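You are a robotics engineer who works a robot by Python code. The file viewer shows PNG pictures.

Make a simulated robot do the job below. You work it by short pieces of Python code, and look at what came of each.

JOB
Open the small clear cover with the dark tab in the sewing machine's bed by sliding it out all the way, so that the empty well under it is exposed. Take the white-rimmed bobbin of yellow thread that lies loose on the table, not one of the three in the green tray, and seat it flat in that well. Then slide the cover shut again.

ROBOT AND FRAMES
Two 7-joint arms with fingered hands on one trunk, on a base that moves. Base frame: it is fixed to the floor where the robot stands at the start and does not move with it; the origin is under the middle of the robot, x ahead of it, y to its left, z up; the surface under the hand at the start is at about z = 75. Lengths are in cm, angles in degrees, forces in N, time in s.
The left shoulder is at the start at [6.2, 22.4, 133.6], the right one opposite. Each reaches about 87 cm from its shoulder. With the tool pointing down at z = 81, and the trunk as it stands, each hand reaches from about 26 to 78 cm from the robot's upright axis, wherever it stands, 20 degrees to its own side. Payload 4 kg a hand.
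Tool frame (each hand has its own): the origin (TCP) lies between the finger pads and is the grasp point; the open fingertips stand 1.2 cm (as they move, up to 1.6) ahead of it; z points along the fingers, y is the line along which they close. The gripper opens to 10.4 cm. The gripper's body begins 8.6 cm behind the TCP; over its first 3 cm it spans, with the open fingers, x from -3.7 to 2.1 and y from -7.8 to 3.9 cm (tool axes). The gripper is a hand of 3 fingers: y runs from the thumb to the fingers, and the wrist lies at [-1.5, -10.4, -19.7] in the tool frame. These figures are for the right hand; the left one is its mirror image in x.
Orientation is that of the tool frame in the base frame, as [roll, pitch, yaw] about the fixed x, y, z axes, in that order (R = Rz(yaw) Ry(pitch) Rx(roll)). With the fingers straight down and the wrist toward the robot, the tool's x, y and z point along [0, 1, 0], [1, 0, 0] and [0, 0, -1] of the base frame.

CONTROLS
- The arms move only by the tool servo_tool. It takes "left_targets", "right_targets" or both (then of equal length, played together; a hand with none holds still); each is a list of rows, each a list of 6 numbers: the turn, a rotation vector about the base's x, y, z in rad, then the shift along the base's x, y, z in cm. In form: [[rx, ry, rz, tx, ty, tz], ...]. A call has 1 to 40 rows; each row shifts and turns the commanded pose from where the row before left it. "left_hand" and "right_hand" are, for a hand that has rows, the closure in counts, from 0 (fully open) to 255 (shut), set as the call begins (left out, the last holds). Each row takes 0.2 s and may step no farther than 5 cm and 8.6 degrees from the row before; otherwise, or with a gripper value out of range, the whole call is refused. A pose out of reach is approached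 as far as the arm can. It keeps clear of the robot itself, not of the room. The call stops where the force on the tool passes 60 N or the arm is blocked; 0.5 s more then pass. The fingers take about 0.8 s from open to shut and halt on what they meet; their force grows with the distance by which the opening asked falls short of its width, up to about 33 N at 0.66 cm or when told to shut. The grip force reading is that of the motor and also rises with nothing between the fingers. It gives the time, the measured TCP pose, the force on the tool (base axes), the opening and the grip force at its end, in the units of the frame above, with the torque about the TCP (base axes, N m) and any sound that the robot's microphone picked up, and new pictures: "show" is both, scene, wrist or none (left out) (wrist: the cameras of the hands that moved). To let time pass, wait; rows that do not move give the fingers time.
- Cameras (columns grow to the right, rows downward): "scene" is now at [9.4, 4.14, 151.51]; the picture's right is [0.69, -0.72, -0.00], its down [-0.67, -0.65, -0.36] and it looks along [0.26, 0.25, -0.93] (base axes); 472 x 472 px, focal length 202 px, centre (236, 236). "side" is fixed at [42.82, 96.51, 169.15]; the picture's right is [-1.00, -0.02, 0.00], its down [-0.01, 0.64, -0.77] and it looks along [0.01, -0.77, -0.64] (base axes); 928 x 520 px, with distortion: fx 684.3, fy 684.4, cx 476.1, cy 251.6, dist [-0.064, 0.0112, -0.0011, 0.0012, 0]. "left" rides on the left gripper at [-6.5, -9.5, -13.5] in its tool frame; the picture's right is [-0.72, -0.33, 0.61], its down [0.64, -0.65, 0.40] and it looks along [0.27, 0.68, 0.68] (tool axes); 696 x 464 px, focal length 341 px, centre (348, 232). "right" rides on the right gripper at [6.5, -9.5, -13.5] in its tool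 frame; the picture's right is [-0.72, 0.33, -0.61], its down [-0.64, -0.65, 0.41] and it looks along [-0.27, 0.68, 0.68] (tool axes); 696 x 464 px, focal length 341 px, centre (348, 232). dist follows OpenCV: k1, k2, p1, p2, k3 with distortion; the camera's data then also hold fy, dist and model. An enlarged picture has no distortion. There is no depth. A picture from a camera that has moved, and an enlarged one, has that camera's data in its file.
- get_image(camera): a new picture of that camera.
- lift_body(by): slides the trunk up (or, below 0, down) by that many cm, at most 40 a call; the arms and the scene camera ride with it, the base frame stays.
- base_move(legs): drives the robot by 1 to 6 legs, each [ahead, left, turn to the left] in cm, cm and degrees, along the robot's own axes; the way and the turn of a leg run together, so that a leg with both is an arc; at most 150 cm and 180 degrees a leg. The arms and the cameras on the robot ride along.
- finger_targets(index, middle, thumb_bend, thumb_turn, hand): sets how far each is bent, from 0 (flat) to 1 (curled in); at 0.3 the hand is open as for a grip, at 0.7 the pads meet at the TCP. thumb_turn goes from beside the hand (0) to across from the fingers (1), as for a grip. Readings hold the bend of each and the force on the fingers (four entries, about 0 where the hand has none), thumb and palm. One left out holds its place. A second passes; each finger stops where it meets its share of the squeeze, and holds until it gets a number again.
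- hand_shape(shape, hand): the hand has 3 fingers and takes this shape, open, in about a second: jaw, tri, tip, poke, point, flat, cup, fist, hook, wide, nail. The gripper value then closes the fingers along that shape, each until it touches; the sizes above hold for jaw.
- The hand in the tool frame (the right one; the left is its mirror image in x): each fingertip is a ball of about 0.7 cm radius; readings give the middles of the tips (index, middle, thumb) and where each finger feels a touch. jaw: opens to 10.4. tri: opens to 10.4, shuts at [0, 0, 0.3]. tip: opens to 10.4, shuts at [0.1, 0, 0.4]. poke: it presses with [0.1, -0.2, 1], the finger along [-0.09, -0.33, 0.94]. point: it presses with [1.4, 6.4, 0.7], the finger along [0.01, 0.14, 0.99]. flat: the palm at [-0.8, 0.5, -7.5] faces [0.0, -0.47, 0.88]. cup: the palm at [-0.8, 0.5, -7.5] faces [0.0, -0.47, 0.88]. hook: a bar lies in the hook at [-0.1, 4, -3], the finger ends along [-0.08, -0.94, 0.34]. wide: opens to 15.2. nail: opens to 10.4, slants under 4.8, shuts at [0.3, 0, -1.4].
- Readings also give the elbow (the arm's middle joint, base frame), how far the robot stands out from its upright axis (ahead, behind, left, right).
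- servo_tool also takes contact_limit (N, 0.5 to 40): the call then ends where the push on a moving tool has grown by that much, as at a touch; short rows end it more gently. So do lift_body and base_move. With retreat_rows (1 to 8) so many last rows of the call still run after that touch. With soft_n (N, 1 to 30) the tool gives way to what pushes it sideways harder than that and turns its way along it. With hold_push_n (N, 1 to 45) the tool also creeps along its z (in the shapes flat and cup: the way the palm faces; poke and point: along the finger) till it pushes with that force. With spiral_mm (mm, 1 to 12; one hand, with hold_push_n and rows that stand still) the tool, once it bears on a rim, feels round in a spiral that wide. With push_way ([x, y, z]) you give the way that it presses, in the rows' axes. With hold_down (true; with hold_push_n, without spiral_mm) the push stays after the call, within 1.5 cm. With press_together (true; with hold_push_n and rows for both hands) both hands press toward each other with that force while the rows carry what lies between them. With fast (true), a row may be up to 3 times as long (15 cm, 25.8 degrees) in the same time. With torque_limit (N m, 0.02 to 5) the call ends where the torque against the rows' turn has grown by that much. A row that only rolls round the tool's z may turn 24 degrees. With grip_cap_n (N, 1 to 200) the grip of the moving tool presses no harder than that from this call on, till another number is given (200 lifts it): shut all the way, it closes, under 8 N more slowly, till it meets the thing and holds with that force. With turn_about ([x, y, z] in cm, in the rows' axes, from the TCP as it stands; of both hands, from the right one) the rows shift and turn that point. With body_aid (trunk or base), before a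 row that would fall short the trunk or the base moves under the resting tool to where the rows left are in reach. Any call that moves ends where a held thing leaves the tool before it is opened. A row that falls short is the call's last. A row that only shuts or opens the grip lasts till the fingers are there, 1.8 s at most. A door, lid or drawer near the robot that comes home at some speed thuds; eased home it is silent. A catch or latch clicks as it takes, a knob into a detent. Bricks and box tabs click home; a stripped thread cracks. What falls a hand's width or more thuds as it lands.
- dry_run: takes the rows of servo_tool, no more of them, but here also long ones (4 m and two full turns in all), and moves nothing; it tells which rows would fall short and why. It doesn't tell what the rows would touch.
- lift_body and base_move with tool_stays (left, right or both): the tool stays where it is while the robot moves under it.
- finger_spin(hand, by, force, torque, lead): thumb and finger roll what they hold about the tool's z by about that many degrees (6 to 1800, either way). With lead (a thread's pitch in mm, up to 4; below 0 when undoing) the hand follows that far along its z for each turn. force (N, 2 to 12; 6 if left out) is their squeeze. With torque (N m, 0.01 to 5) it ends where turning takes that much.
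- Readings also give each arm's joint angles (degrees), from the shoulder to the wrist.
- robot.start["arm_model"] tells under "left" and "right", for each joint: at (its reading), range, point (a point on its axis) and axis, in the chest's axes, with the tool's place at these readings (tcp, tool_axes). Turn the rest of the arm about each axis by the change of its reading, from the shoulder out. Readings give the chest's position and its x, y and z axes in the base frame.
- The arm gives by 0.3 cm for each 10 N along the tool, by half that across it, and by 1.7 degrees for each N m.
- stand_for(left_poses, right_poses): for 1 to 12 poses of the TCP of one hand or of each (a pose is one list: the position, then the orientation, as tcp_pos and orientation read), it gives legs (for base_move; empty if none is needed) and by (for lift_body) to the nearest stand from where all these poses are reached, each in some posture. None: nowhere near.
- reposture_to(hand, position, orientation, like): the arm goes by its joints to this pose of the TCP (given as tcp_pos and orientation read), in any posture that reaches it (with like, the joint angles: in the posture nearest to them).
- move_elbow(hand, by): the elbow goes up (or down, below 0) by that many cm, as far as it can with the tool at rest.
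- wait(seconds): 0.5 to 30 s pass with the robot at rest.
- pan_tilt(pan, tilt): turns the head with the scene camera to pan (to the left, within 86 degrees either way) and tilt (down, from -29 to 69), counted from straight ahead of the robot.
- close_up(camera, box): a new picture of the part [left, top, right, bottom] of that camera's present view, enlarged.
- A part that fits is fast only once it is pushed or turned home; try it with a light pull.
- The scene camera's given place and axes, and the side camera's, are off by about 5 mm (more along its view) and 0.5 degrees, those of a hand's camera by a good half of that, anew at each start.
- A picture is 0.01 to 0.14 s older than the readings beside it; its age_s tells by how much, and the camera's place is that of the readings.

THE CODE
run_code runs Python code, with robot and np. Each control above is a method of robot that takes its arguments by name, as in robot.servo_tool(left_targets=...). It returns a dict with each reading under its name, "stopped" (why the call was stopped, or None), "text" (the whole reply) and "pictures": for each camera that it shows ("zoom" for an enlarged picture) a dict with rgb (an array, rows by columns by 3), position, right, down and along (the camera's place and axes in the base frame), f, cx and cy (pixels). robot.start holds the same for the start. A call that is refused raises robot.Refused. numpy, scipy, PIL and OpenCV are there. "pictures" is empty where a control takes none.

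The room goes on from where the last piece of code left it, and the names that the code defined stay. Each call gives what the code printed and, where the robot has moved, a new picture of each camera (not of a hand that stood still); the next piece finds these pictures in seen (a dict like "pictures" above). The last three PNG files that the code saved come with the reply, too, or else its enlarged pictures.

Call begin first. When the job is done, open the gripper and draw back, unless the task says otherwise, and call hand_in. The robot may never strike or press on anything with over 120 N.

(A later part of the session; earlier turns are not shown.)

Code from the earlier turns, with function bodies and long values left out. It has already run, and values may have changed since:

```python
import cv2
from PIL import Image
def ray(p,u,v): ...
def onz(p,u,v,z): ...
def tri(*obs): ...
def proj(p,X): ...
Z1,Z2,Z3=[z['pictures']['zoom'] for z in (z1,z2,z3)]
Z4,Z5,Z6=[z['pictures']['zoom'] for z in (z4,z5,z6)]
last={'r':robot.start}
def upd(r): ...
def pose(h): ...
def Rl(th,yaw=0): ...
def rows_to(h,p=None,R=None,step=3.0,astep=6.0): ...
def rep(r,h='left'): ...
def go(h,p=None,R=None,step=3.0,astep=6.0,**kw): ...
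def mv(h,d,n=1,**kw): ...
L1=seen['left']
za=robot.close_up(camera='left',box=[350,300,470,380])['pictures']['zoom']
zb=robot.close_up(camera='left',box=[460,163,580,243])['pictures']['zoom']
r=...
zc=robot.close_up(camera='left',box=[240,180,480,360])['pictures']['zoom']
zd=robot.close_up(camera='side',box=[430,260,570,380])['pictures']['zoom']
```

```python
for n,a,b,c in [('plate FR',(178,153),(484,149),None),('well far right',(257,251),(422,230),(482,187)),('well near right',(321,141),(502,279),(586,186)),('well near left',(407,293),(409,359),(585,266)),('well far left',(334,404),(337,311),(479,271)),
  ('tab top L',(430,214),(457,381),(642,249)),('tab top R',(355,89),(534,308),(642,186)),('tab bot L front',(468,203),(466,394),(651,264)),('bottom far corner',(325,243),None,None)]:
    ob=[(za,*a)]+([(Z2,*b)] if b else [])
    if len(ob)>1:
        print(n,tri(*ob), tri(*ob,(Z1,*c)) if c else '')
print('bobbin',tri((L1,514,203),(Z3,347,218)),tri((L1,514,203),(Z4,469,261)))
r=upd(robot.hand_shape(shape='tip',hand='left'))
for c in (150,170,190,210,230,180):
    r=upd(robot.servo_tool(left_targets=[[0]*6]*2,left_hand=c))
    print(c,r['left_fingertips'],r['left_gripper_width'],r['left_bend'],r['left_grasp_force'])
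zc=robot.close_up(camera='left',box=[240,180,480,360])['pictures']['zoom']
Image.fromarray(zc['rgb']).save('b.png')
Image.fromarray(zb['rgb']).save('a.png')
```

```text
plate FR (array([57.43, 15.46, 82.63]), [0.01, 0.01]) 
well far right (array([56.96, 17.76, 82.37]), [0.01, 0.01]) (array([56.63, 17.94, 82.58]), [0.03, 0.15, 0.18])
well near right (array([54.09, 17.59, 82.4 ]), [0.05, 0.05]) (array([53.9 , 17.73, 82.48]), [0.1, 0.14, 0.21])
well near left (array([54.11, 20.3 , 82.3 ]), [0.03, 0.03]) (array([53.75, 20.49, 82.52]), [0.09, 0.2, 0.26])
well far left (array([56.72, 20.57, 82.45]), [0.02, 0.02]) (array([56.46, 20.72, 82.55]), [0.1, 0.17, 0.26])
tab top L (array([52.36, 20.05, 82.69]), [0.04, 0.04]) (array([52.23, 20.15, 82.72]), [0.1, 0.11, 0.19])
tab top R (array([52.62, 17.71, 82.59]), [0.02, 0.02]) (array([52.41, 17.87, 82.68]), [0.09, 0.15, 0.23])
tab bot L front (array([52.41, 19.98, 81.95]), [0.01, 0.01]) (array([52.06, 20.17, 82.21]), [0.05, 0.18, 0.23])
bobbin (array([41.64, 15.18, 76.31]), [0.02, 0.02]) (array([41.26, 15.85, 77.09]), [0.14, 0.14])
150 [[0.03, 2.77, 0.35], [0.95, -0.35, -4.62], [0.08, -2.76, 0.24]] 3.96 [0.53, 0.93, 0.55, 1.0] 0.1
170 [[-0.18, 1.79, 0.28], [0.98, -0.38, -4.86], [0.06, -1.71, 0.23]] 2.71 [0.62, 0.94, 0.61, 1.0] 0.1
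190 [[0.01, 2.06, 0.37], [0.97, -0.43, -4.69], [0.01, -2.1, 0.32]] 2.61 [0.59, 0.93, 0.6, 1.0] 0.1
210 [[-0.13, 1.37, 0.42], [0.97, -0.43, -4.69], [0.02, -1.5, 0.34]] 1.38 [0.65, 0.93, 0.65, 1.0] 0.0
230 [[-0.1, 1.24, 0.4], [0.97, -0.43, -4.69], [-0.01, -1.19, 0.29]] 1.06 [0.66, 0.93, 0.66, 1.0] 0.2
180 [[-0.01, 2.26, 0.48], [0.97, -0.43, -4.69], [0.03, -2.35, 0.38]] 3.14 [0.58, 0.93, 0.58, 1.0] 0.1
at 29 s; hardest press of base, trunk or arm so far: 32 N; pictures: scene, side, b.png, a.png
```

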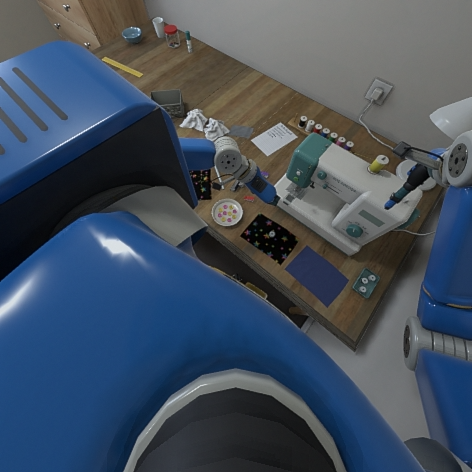

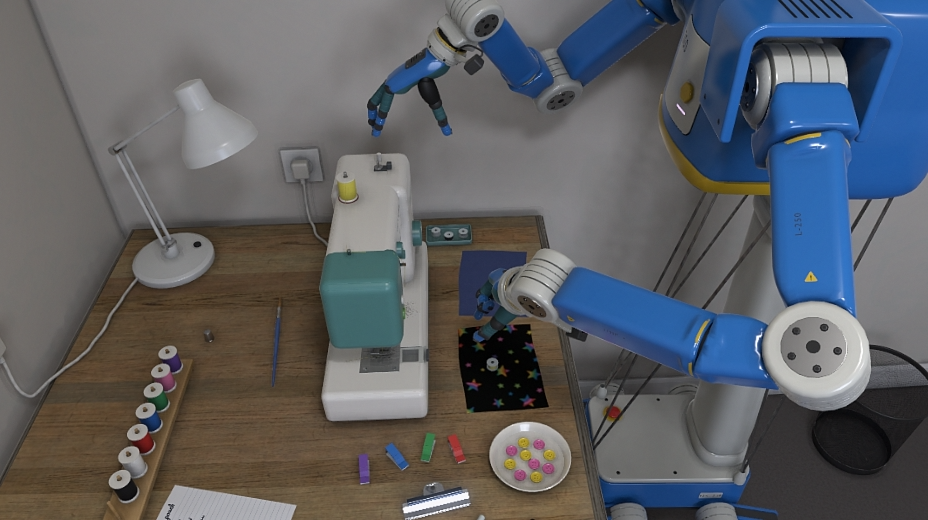

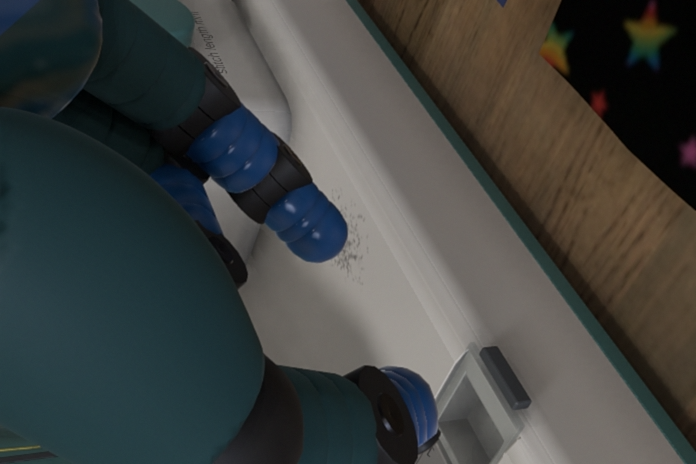

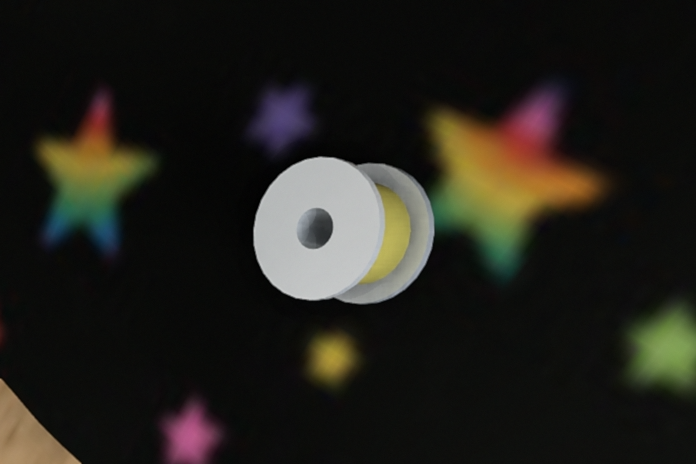

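```python
def tips(h='left'):
    p,R=pose(h);return np.array([p+R.apply(t) for t in last['r'][h+'_fingertips']])
print(tips(),[proj(zc,t) for t in tips()])
r=upd(robot.hand_shape(shape='poke',hand='left'))
print(r['left_fingertips'],r['left_gripper_width'])
RW=Rl(30,3.5)
ti=np.array(r['left_fingertips'][0])
tgt=np.array([53.4,19.0,85.3])
go('left',tgt-RW.apply(ti)+[-4,0,1.5],RW,step=2)
go('left',tgt-RW.apply(ti),RW,step=1,contact_limit=4)
print(tips())
def zoom(cam,X,half,name=None,marks=()):
    p=robot.get_image(camera=cam)['pictures'][cam]
    u,v=proj(p,X);H,W=p['rgb'].shape[:2]
    hw=half;hh=half*H/W
    u=min(max(u,hw),W-hw);v=min(max(v,hh),H-hh)
    z=robot.close_up(camera=cam,box=[int(u-hw),int(v-hh),int(u+hw),int(v+hh)])['pictures']['zoom']
    if name:
        im=z['rgb'].copy()
        for m in marks:
            a,b=proj(z,m);cv2.drawMarker(im,(int(round(a)),int(round(b))),(255,0,0),cv2.MARKER_CROSS,9,1)
        Image.fromarray(im).save(name)
    return z
zl=zoom('left',[53.5,19,83.5],100,'a.png',list(tips())+[[53.4,19,82.55]])
zs=zoom('side',[53.5,19,83.5],70,'b.png',list(tips())+[[53.4,19,82.55]])
```

```text
[[44.03 19.72 92.45]
 [42.27 22.42 97.4 ]
 [44.   24.33 92.54]] [array([326.3 , 221.02]), array([145.79, 269.69]), array([405.32, 401.05])]
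[[-0.18, 0.6, 0.43], [0.99, -0.27, -4.52], [-1.09, 0.22, -3.74]] 0.0
stopped: None | pos [49.48, 19.59, 87.44] ori [-179.7, -30.0, 3.1] F [0.9, 0.0, -0.1] w 0.0 gf 0.1 ff [0.1, 0.0, 0.0, 0.0, 0.1, 0.0]
stopped: None | pos [53.22, 19.55, 85.65] ori [-179.7, -29.8, 3.4] F [-0.5, 0.8, 0.0] w 0.0 gf 0.1 ff [0.1, 0.0, 0.0, 0.1, 0.0, 0.0]
[[53.2  19.55 85.34]
 [51.69 19.8  90.17]
 [50.67 19.69 88.92]]
at 34 s; hardest press of base, trunk or arm so far: 32 N; pictures: scene, left, side, a.png, b.png
```

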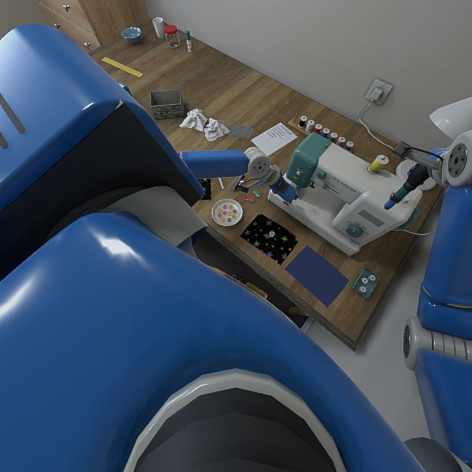

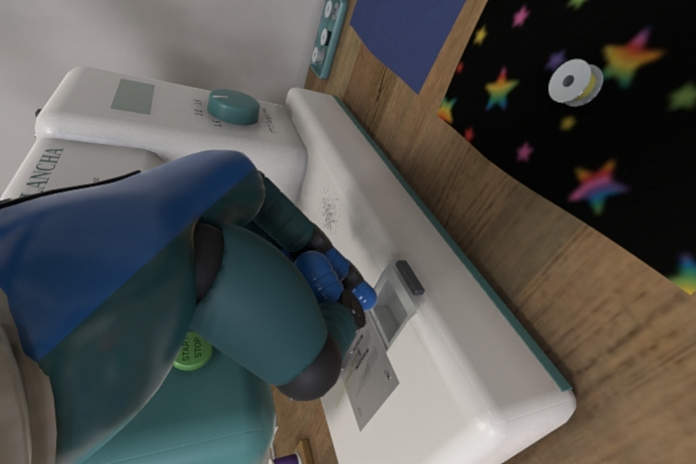

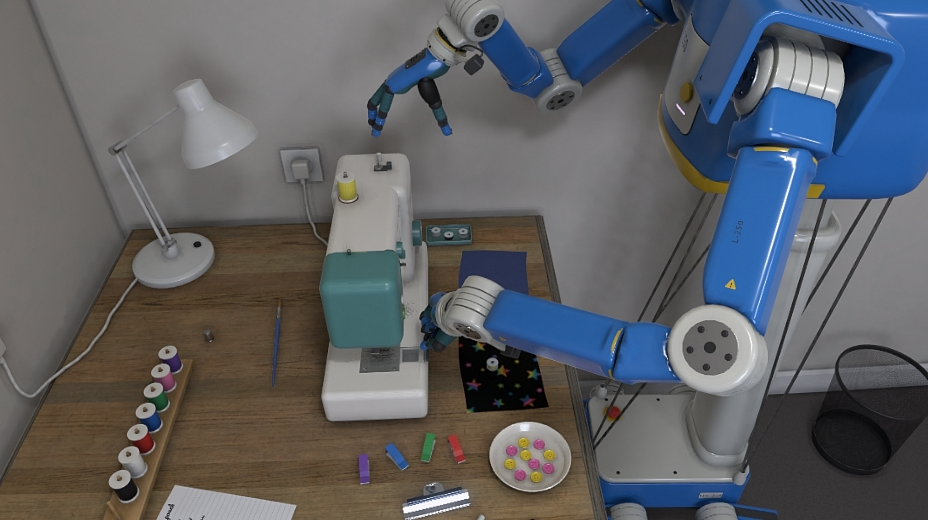

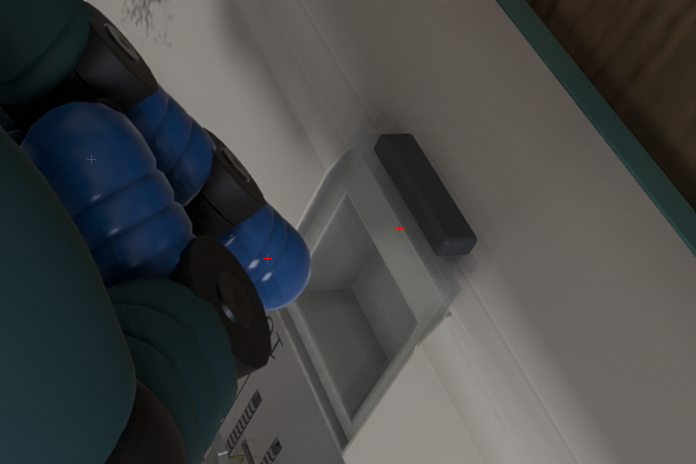

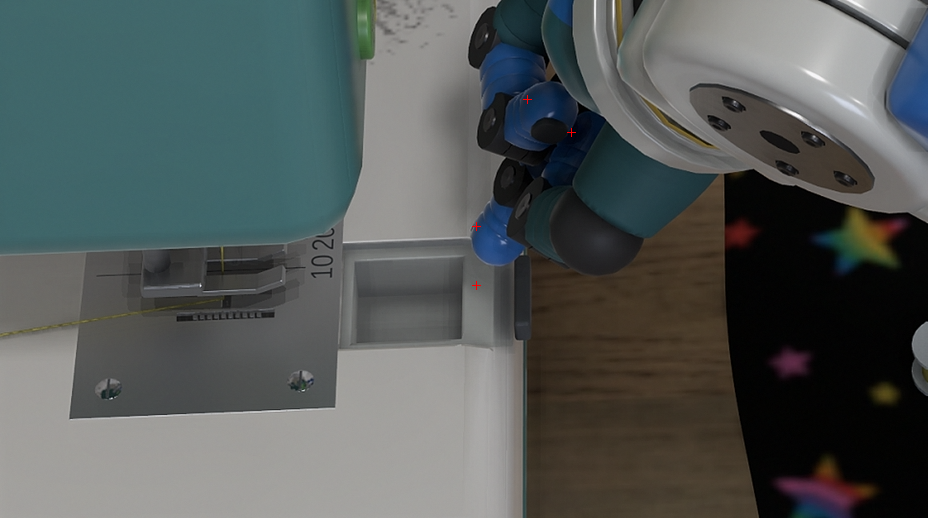

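```python
t=tips()[0]
mv('left',np.array([53.95,19.0,84.3])-t,2,contact_limit=4)
print(tips()[0])
r=mv('left',[0,0,-1.6],16,contact_limit=2)
print(tips()[0],r['left_fingertips'])
print(r['text'][-600:])
zl2=zoom('left',[53.5,19,83.0],100,'a.png',[tips()[0]])
zs2=zoom('side',[53.5,19,83.0],70,'b.png',[tips()[0]])
```

```text
stopped: None | pos [53.9, 18.92, 84.52] ori [-179.7, -30.0, 3.4] F [-0.4, -0.2, -0.1] w 0.0 gf 0.0 ff [0.0, 0.1, 0.0, 0.1, 0.0, 0.2]
[53.88 18.92 84.21]
stopped: stopped in row 11 (left hand): the force on the tool changed by as much as was asked; the commanded pose now lies on the row's line, as far along as the tool got | pos [53.91, 19.03, 83.75] ori [-179.7, -29.9, 3.5] F [0.6, -0.5, 0.2] w 0.0 gf 0.1 ff [0.0, 0.0, 0.1, 0.0, 0.0, 0.0]
[53.89 19.03 83.44] [[-0.17, 0.0, 0.26], [0.93, -0.36, -4.67], [-0.58, -0.31, -4.1]]
.3, 40.4]
right_elbow: [30.24, -25.37, 110.93]
left joints allow a turn about the tool's z of: [230.0, -80.0]
trunk travel left (down, up): [-75.1, 18.9]
robot x, y, heading: [-0.18, 0.09, 0.0]
stands out: [63.1, 30.7, 51.3, 32.5]
chest position: [0.41, 0.05, 133.5]
chest axes: [[1.0, 0.0, -0.0025], [0.0, 1.0, -0.0011], [0.0025, 0.0011, 1.0]]
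head pan, tilt: [43.8, 68.8]
hardest press of base, trunk or arm so far: 32 N
stops so far: 1
stopped in row 11 (left hand): the force on the tool changed by as much as was asked; the commanded pose now lies on the row's line, as far along as the tool got
at 38 s; hardest press of base, trunk or arm so far: 32 N; pictures: scene, left, side, a.png, b.png
```

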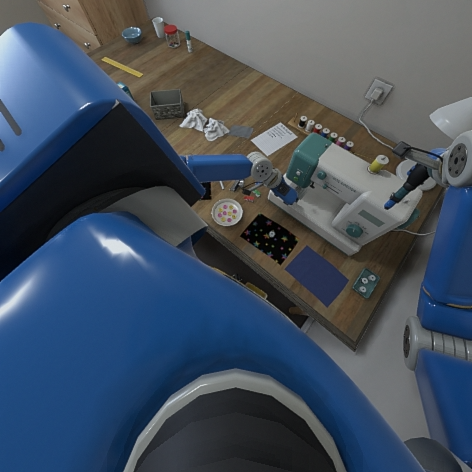

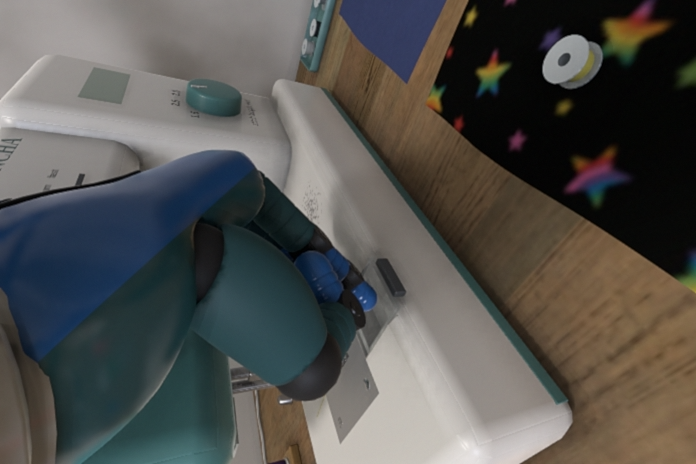

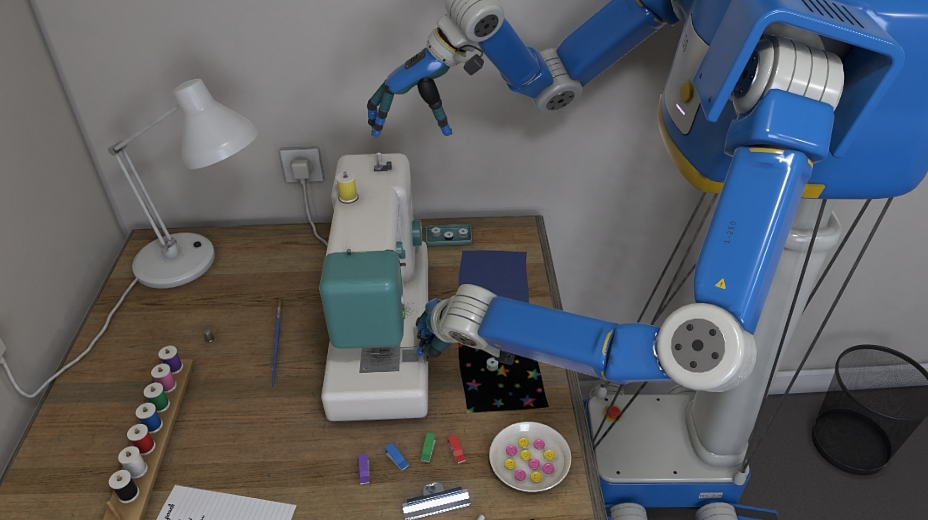

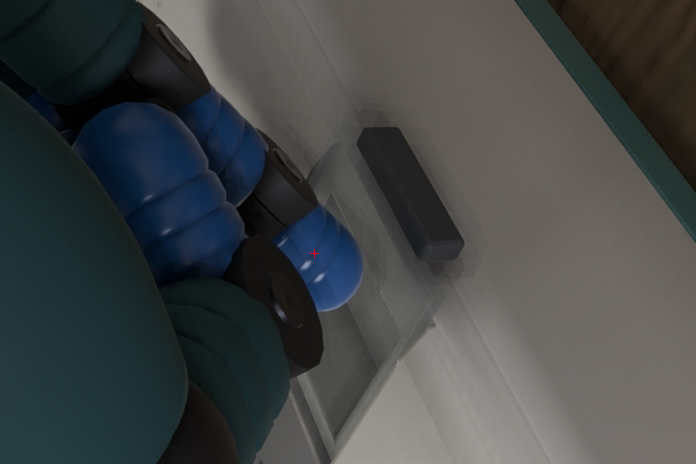

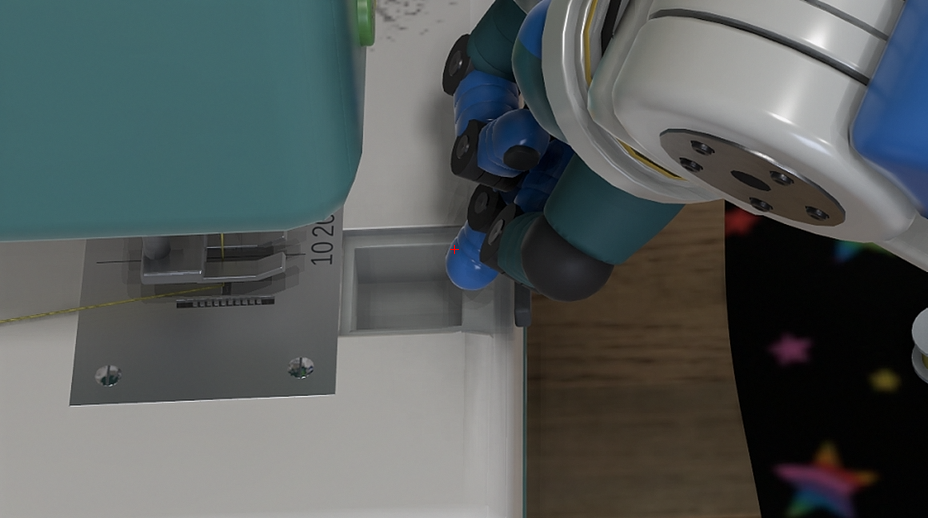

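```python
U=np.array([np.cos(np.radians(3.5)),np.sin(np.radians(3.5)),0]);V=np.array([-U[1],U[0],0])
r=upd(robot.servo_tool(left_targets=[[0]*6]*4+[[0,0,0]+list(-0.2*U)]*10,hold_push_n=3,push_way=[0,0,-1],contact_limit=10));rep(r)
print(tips()[0],r['left_fingertips'])
print(r['text'][-400:])
zl2=zoom('left',[52.5,19,83.0],100,'a.png',[tips()[0]])
zs2=zoom('side',[52.5,19,83.0],70,'b.png',[tips()[0]])
```

```text
stopped: None | pos [51.83, 19.03, 83.78] ori [-179.8, -30.2, 3.5] F [0.5, 1.6, 3.5] w 0.0 gf 0.0 ff [4.3, 0.1, 0.0, 0.0, 0.0, 0.0]
[51.89 18.9  83.36] [[-0.17, 0.13, 0.39], [0.93, -0.36, -4.67], [-0.58, -0.31, -4.1]]
110.93]
left joints allow a turn about the tool's z of: [240.0, -80.0]
trunk travel left (down, up): [-75.1, 18.9]
robot x, y, heading: [-0.18, 0.09, 0.0]
stands out: [63.1, 30.7, 52.0, 32.5]
chest position: [0.22, 0.14, 133.42]
chest axes: [[1.0, 0.0, -0.0017], [0.0, 1.0, -0.0012], [0.0017, 0.0012, 1.0]]
head pan, tilt: [43.8, 68.8]
hardest press of base, trunk or arm so far: 32 N
stops so far: 1
at 41 s; hardest press of base, trunk or arm so far: 32 N; pictures: scene, left, side, a.png, b.png
```

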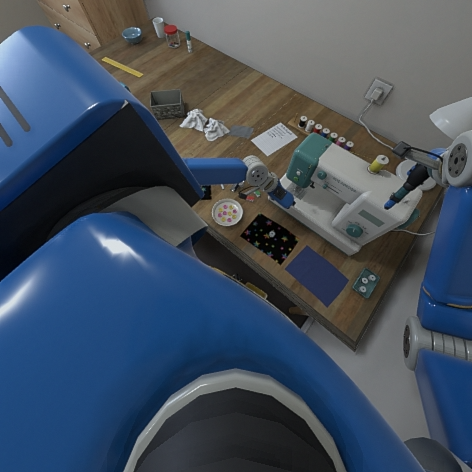

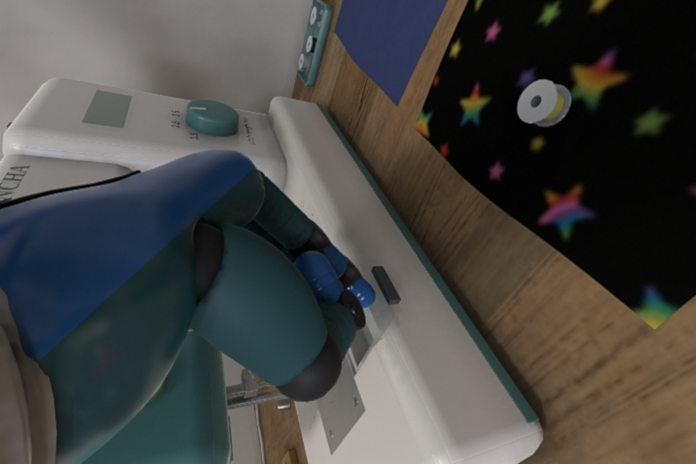

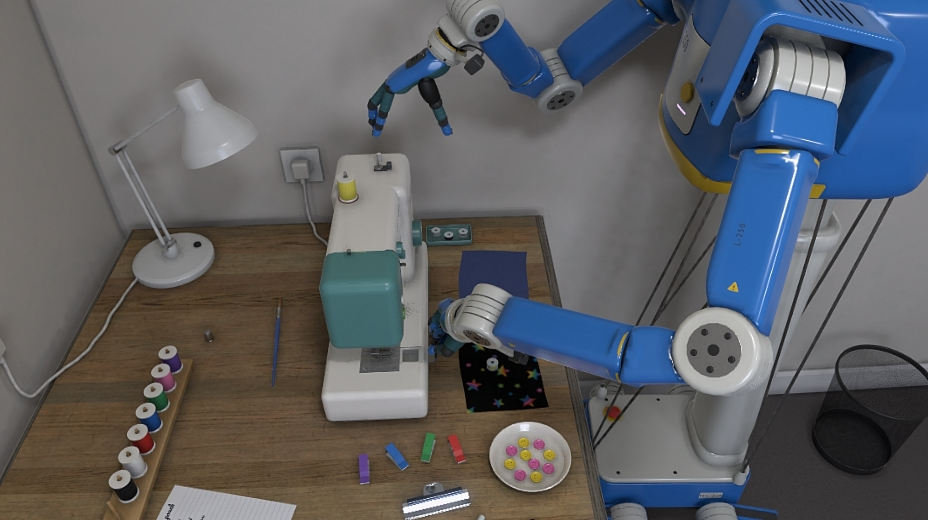

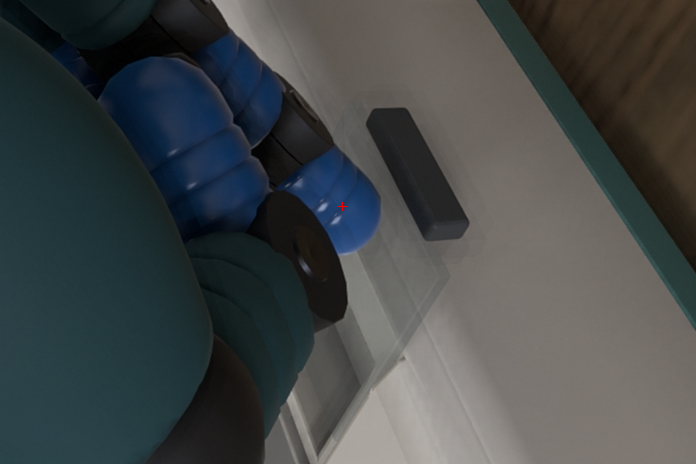

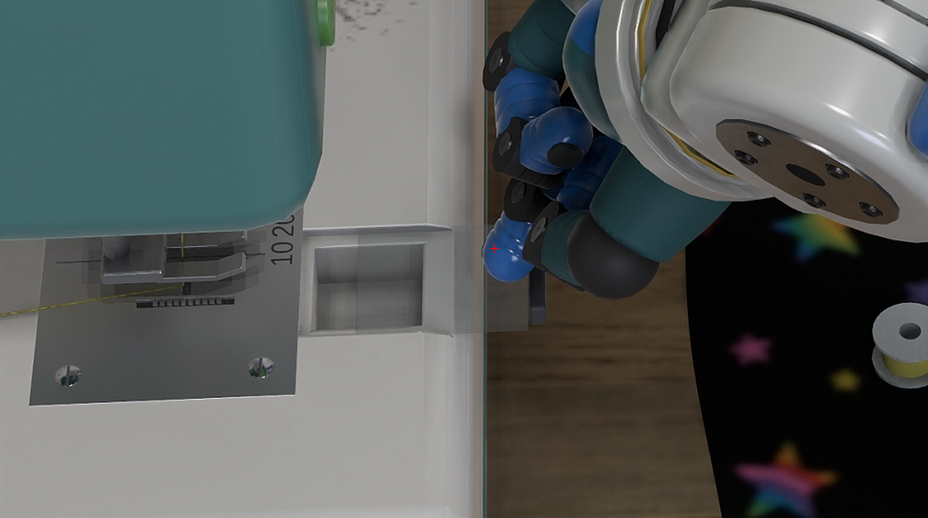

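```python
for i in range(6):
    r=upd(robot.servo_tool(left_targets=[[0,0,0]+list(-0.125*U)]*4+[[0]*6]*3,hold_push_n=3,push_way=[0,0,-1],contact_limit=6));rep(r)
    print(tips()[0])
    if r['stopped'] or r['left_ft_force'][0]>2.5: break
zl2=zoom('left',[51.5,19,83.0],100,'a.png',[tips()[0]])
zs2=zoom('side',[51.5,19,83.0],70,'b.png',[tips()[0]])
```

```text
stopped: None | pos [51.42, 18.81, 83.76] ori [-179.8, -30.0, 3.5] F [0.1, -0.2, 2.1] w 0.0 gf 0.1 ff [2.1, 0.1, 0.0, 0.0, 0.0, 0.0]
[51.32 18.62 83.41]
stopped: None | pos [50.92, 18.79, 83.62] ori [-179.8, -30.0, 3.5] F [0.3, -0.4, 1.3] w 0.0 gf 0.1 ff [1.2, 0.0, 0.0, 0.0, 0.0, 0.0]
[50.68 19.31 83.4 ]
stopped: None | pos [50.39, 18.85, 83.61] ori [-179.8, -30.1, 3.5] F [0.1, 1.9, 3.3] w 0.0 gf 0.1 ff [5.5, 0.0, 0.0, 0.1, 0.0, 0.0]
[50.4  18.9  83.15]
stopped: None | pos [49.98, 18.85, 83.67] ori [-179.7, -30.0, 3.4] F [0.2, -0.4, -0.1] w 0.0 gf 0.0 ff [1.5, 0.1, 0.1, 0.0, 0.0, 0.0]
[50.01 18.51 83.23]
stopped: None | pos [49.53, 18.75, 83.71] ori [-179.7, -30.0, 3.4] F [-0.2, 2.0, 5.7] w 0.0 gf 0.1 ff [6.8, 0.0, 0.0, 0.1, 0.0, 0.0]
[49.56 18.48 83.26]
stopped: None | pos [49.03, 18.63, 83.49] ori [-179.7, -30.0, 3.4] F [-0.1, -0.5, 0.1] w 0.0 gf 0.0 ff [0.6, 0.0, 0.0, 0.0, 0.0, 0.0]
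[48.83 18.85 83.12]
at 52 s; hardest press of base, trunk or arm so far: 32 N; pictures: scene, left, side, a.png, b.png
```

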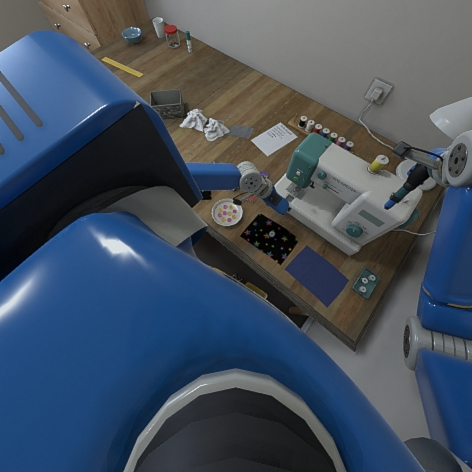

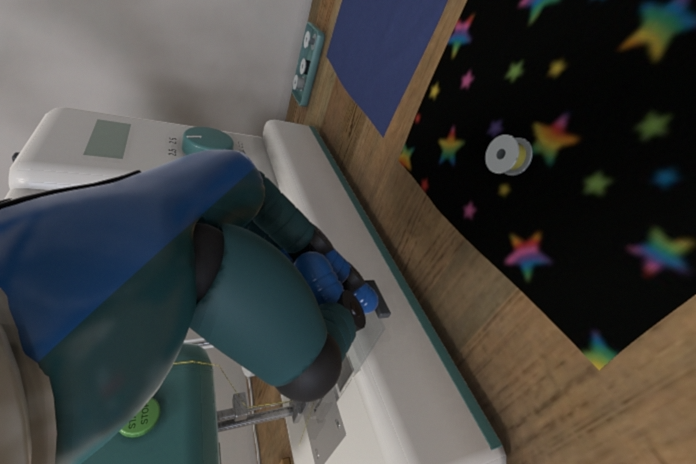

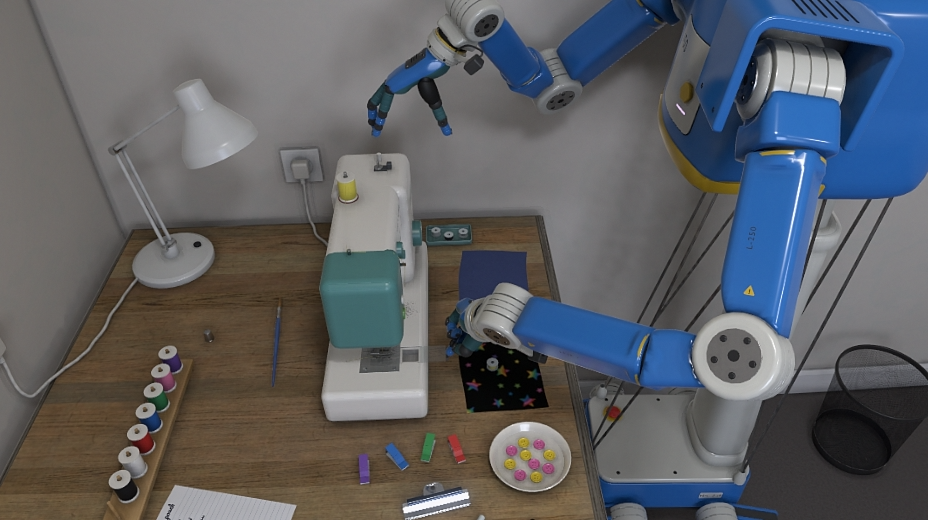

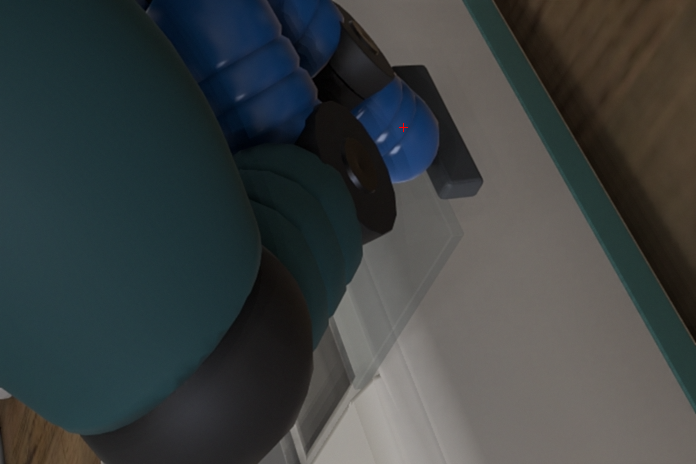

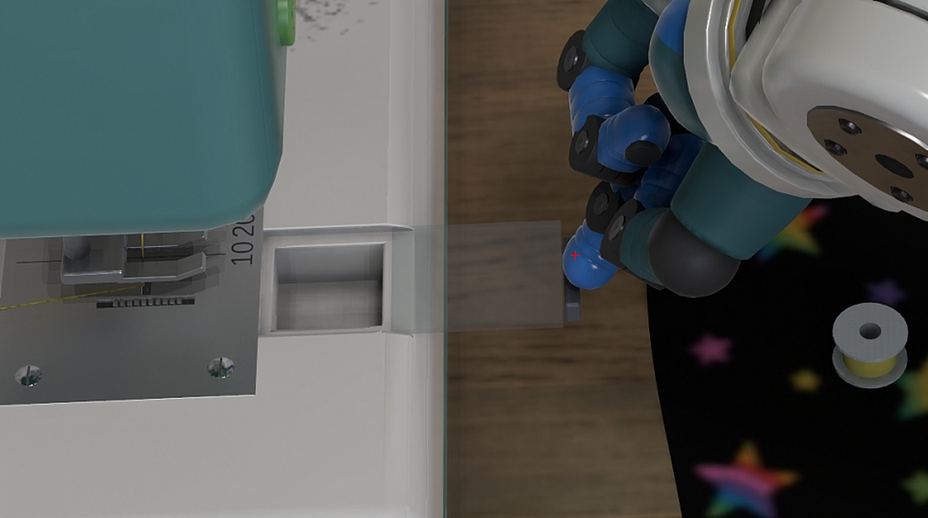

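```python
mv('left',[0,0,1.3],3)
zA=zoom('side',[51.5,19,83.0],60,'a.png')
mv('left',np.array([51.6,18.85,84.0])-tips()[0],3)
r=mv('left',[0,0,-1.0],10,contact_limit=3.5)
print(tips()[0])
r=mv('left',[0,0,-0.1],1)
for i in range(5):
    r=upd(robot.servo_tool(left_targets=[[0,0,0]+list(-0.1*U)]*2+[[0]*6]*2));rep(r)
    print(tips()[0])
    if r['stopped'] or r['left_ft_force'][0]>4: break
zB=zoom('side',[51.5,19,83.0],60,'b.png')
```

```text
stopped: None | pos [48.95, 18.66, 84.85] ori [-179.7, -30.0, 3.4] F [0.2, 0.0, 0.7] w 0.0 gf 0.1 ff [0.0, 0.0, 0.0, 0.0, 0.0, 0.0]
stopped: None | pos [51.74, 18.78, 84.26] ori [-179.9, -30.0, 3.5] F [-0.2, 0.4, -1.0] w 0.0 gf 0.0 ff [0.0, 0.0, 0.1, 0.0, 0.0, 0.0]
stopped: stopped in row 10 (left hand): the force on the tool changed by as much as was asked; the commanded pose now lies on the row's line, as far along as the tool got | pos [51.8, 18.85, 83.67] ori [-179.7, -30.0, 3.5] F [0.1, 0.1, 1.2] w 0.0 gf 0.1 ff [1.4, 0.1, 0.0, 0.0, 0.1, 0.1]
[51.77 18.73 83.37]
stopped: None | pos [51.79, 18.86, 83.66] ori [-179.7, -30.0, 3.4] F [0.6, 0.9, 4.1] w 0.0 gf 0.1 ff [3.8, 0.0, 0.0, 0.0, 0.0, 0.0]
stopped: None | pos [51.59, 18.78, 83.65] ori [-179.8, -30.0, 3.5] F [1.2, 0.3, 3.1] w 0.0 gf 0.1 ff [3.3, 0.1, 0.1, 0.1, 0.1, 0.0]
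[51.56 18.66 83.35]
stopped: None | pos [51.37, 18.67, 83.49] ori [-179.7, -30.0, 3.5] F [-1.3, 0.8, 1.8] w 0.0 gf 0.1 ff [1.9, 0.0, 0.0, 0.0, 0.0, 0.1]
[51.28 18.82 83.12]
stopped: None | pos [51.27, 18.83, 83.69] ori [-179.8, -30.1, 3.4] F [0.8, 1.1, 3.9] w 0.0 gf 0.1 ff [3.9, 0.1, 0.0, 0.0, 0.0, 0.1]
[51.23 18.74 83.29]
stopped: None | pos [51.01, 18.69, 83.76] ori [-179.9, -30.4, 3.6] F [0.9, 0.9, 5.8] w 0.0 gf 0.1 ff [5.5, 0.0, 0.1, 0.0, 0.0, 0.0]
[51.09 18.58 83.26]
stopped: None | pos [50.8, 18.62, 83.64] ori [-179.8, -30.2, 3.5] F [0.9, -1.3, 3.9] w 0.0 gf 0.1 ff [4.2, 0.0, 0.1, 0.1, 0.1, 0.0]
[50.83 18.46 83.31]
at 63 s; hardest press of base, trunk or arm so far: 32 N; pictures: scene, left, side, a.png, b.png
```

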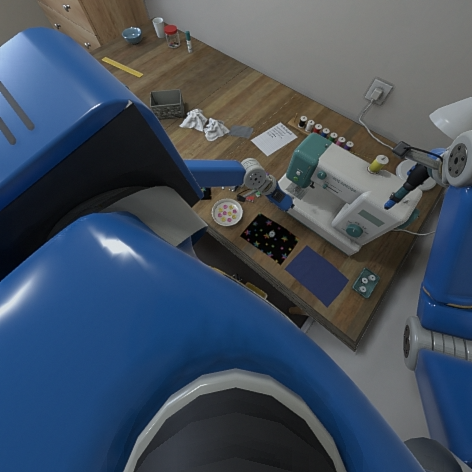

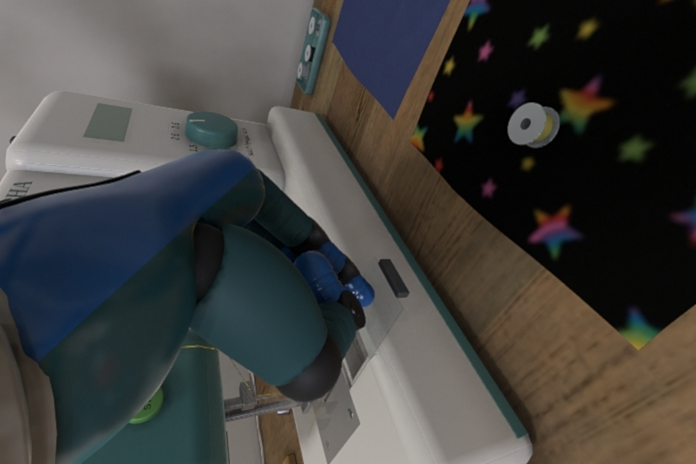

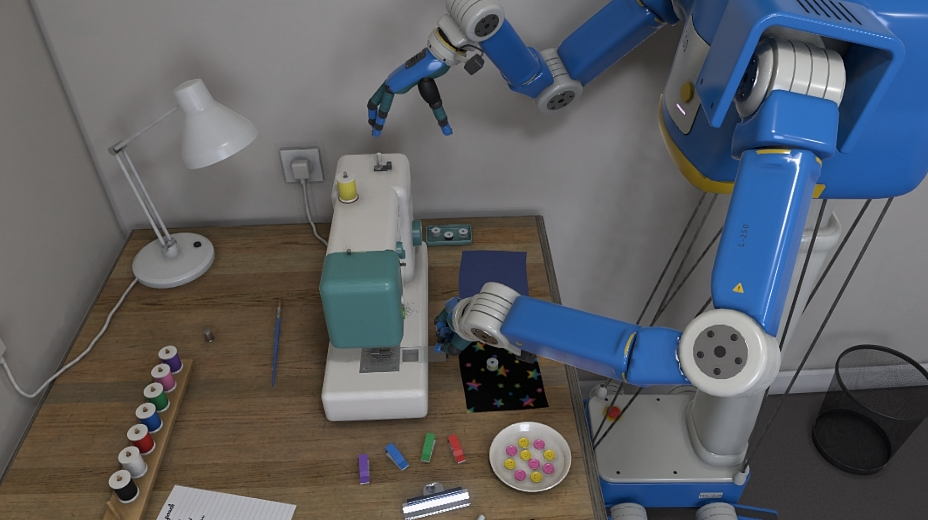

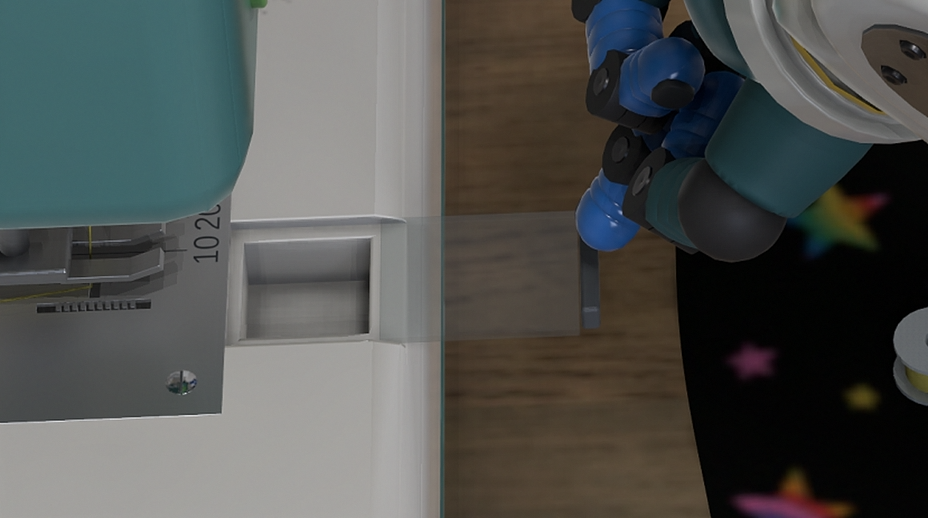

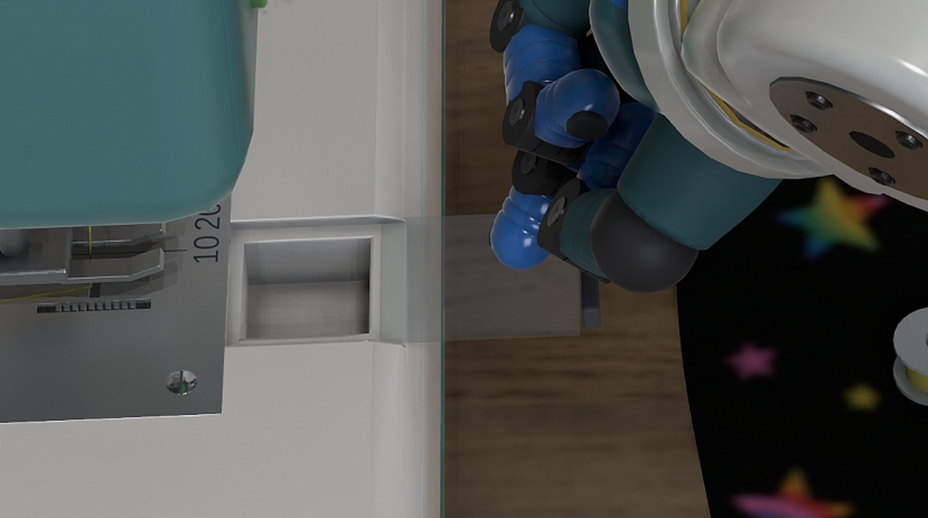

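```python
mv('left',[0,0,2.5],3)
go('left',[46.5,18.7,88],RW,step=1.5)
r=upd(robot.hand_shape(shape='tip',hand='left'))
r=upd(robot.servo_tool(left_targets=[[0]*6]*5,left_hand=160));rep(r);print(r['left_fingertips'])
go('left',[49.2,18.7,85.5],RW,step=1,contact_limit=4)
print(tips())
zl3=zoom('left',[52,19,82.5],100,'a.png',list(tips()[[0,2]])+[[49.35,18.7,82.4]])
zs3=zoom('side',[51.5,19,83.0],60,'b.png',list(tips()[[0,2]]))
```

```text
stopped: None | pos [50.77, 18.71, 85.99] ori [-179.8, -30.0, 3.6] F [0.3, -0.8, 0.6] w 0.0 gf 0.1 ff [0.0, 0.0, 0.0, 0.0, 0.0, 0.1]
stopped: None | pos [46.43, 18.71, 87.89] ori [-179.9, -30.1, 3.1] F [1.1, 0.4, -0.5] w 0.0 gf 0.0 ff [0.0, 0.0, 0.1, 0.0, 0.0, 0.1]
stopped: None | pos [46.45, 18.7, 87.87] ori [-179.9, -29.9, 3.1] F [0.1, 0.0, 0.0] w 3.74 gf 0.1 ff [0.1, 0.0, 0.0, 0.0, 0.0, 0.1]
[[-0.06, 2.77, 0.42], [0.9, -0.27, -4.71], [0.02, -2.71, 0.2]]
stopped: None | pos [49.31, 18.57, 85.62] ori [179.6, -30.1, 3.8] F [0.8, 1.0, -0.4] w 3.74 gf 0.0 ff [0.0, 0.0, 0.1, 0.1, 0.1, 0.0]
[[49.64 15.81 85.24]
 [47.71 18.77 90.14]
 [49.26 21.28 85.44]]
at 71 s; hardest press of base, trunk or arm so far: 32 N; pictures: scene, left, side, a.png, b.png
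```

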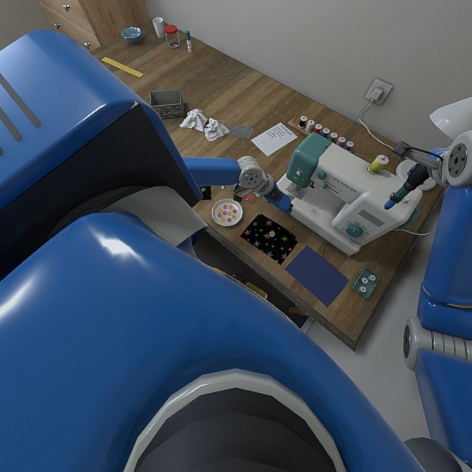

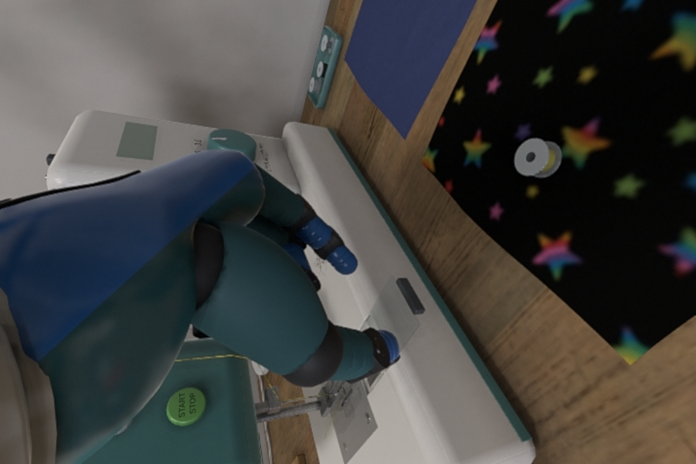

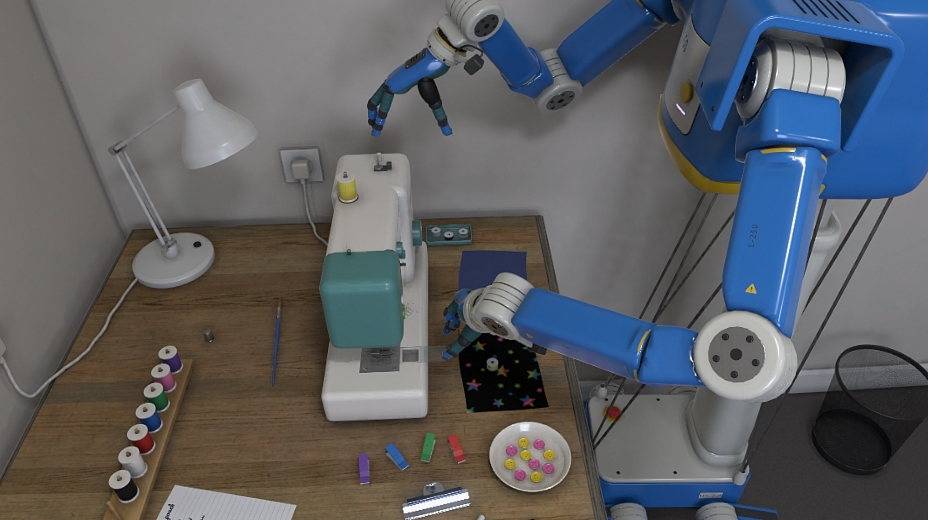

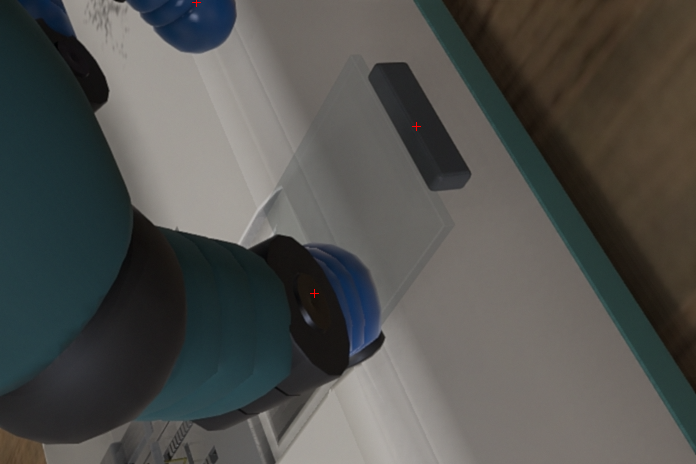

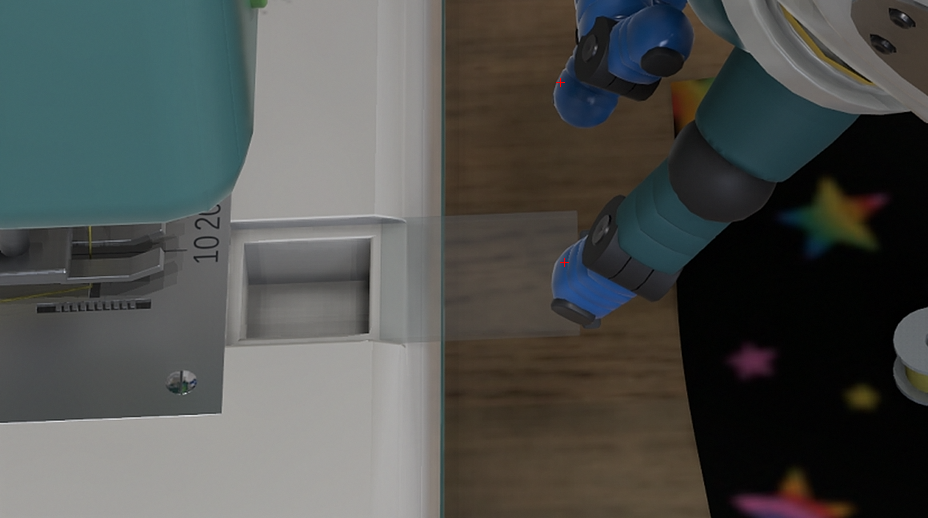

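```python
r=upd(robot.servo_tool(left_targets=[[0]*6]*4,left_hand=130));rep(r)
mid=lambda: tips()[[0,2]].mean(0)
mv('left',np.array([50.4,18.75,82.5])-mid(),6,contact_limit=3)
print(tips())
r=upd(robot.servo_tool(left_targets=[[0]*6]*8,left_hand=255,grip_cap_n=5));rep(r)
print(tips())
zA=zoom('side',[51.5,19,83.0],60,'a.png')
zl4=zoom('left',[51,19,82.5],100,'b.png')
```

```text
stopped: None | pos [49.3, 18.57, 85.65] ori [179.6, -30.1, 3.8] F [-0.2, 0.2, -0.2] w 4.87 gf 0.0 ff [0.0, 0.0, 0.0, 0.0, 0.1, 0.0]
stopped: None | pos [50.21, 18.74, 82.59] ori [179.6, -29.9, 3.9] F [-1.0, -0.1, -1.0] w 4.87 gf 0.0 ff [0.0, 0.1, 0.1, 0.0, 0.0, 0.0]
[[50.47 15.53 82.19]
 [48.63 18.94 87.12]
 [50.21 22.01 82.31]]
stopped: None | pos [50.31, 18.73, 82.78] ori [179.6, -30.2, 3.9] F [-0.8, -0.6, 1.0] w 3.24 gf 4.7 ff [4.1, 0.0, 0.0, 0.0, 4.1, 0.1]
[[50.69 16.25 82.39]
 [48.12 18.78 88.16]
 [50.33 20.84 82.43]]
at 77 s; hardest press of base, trunk or arm so far: 32 N; pictures: scene, left, side, a.png, b.png
```

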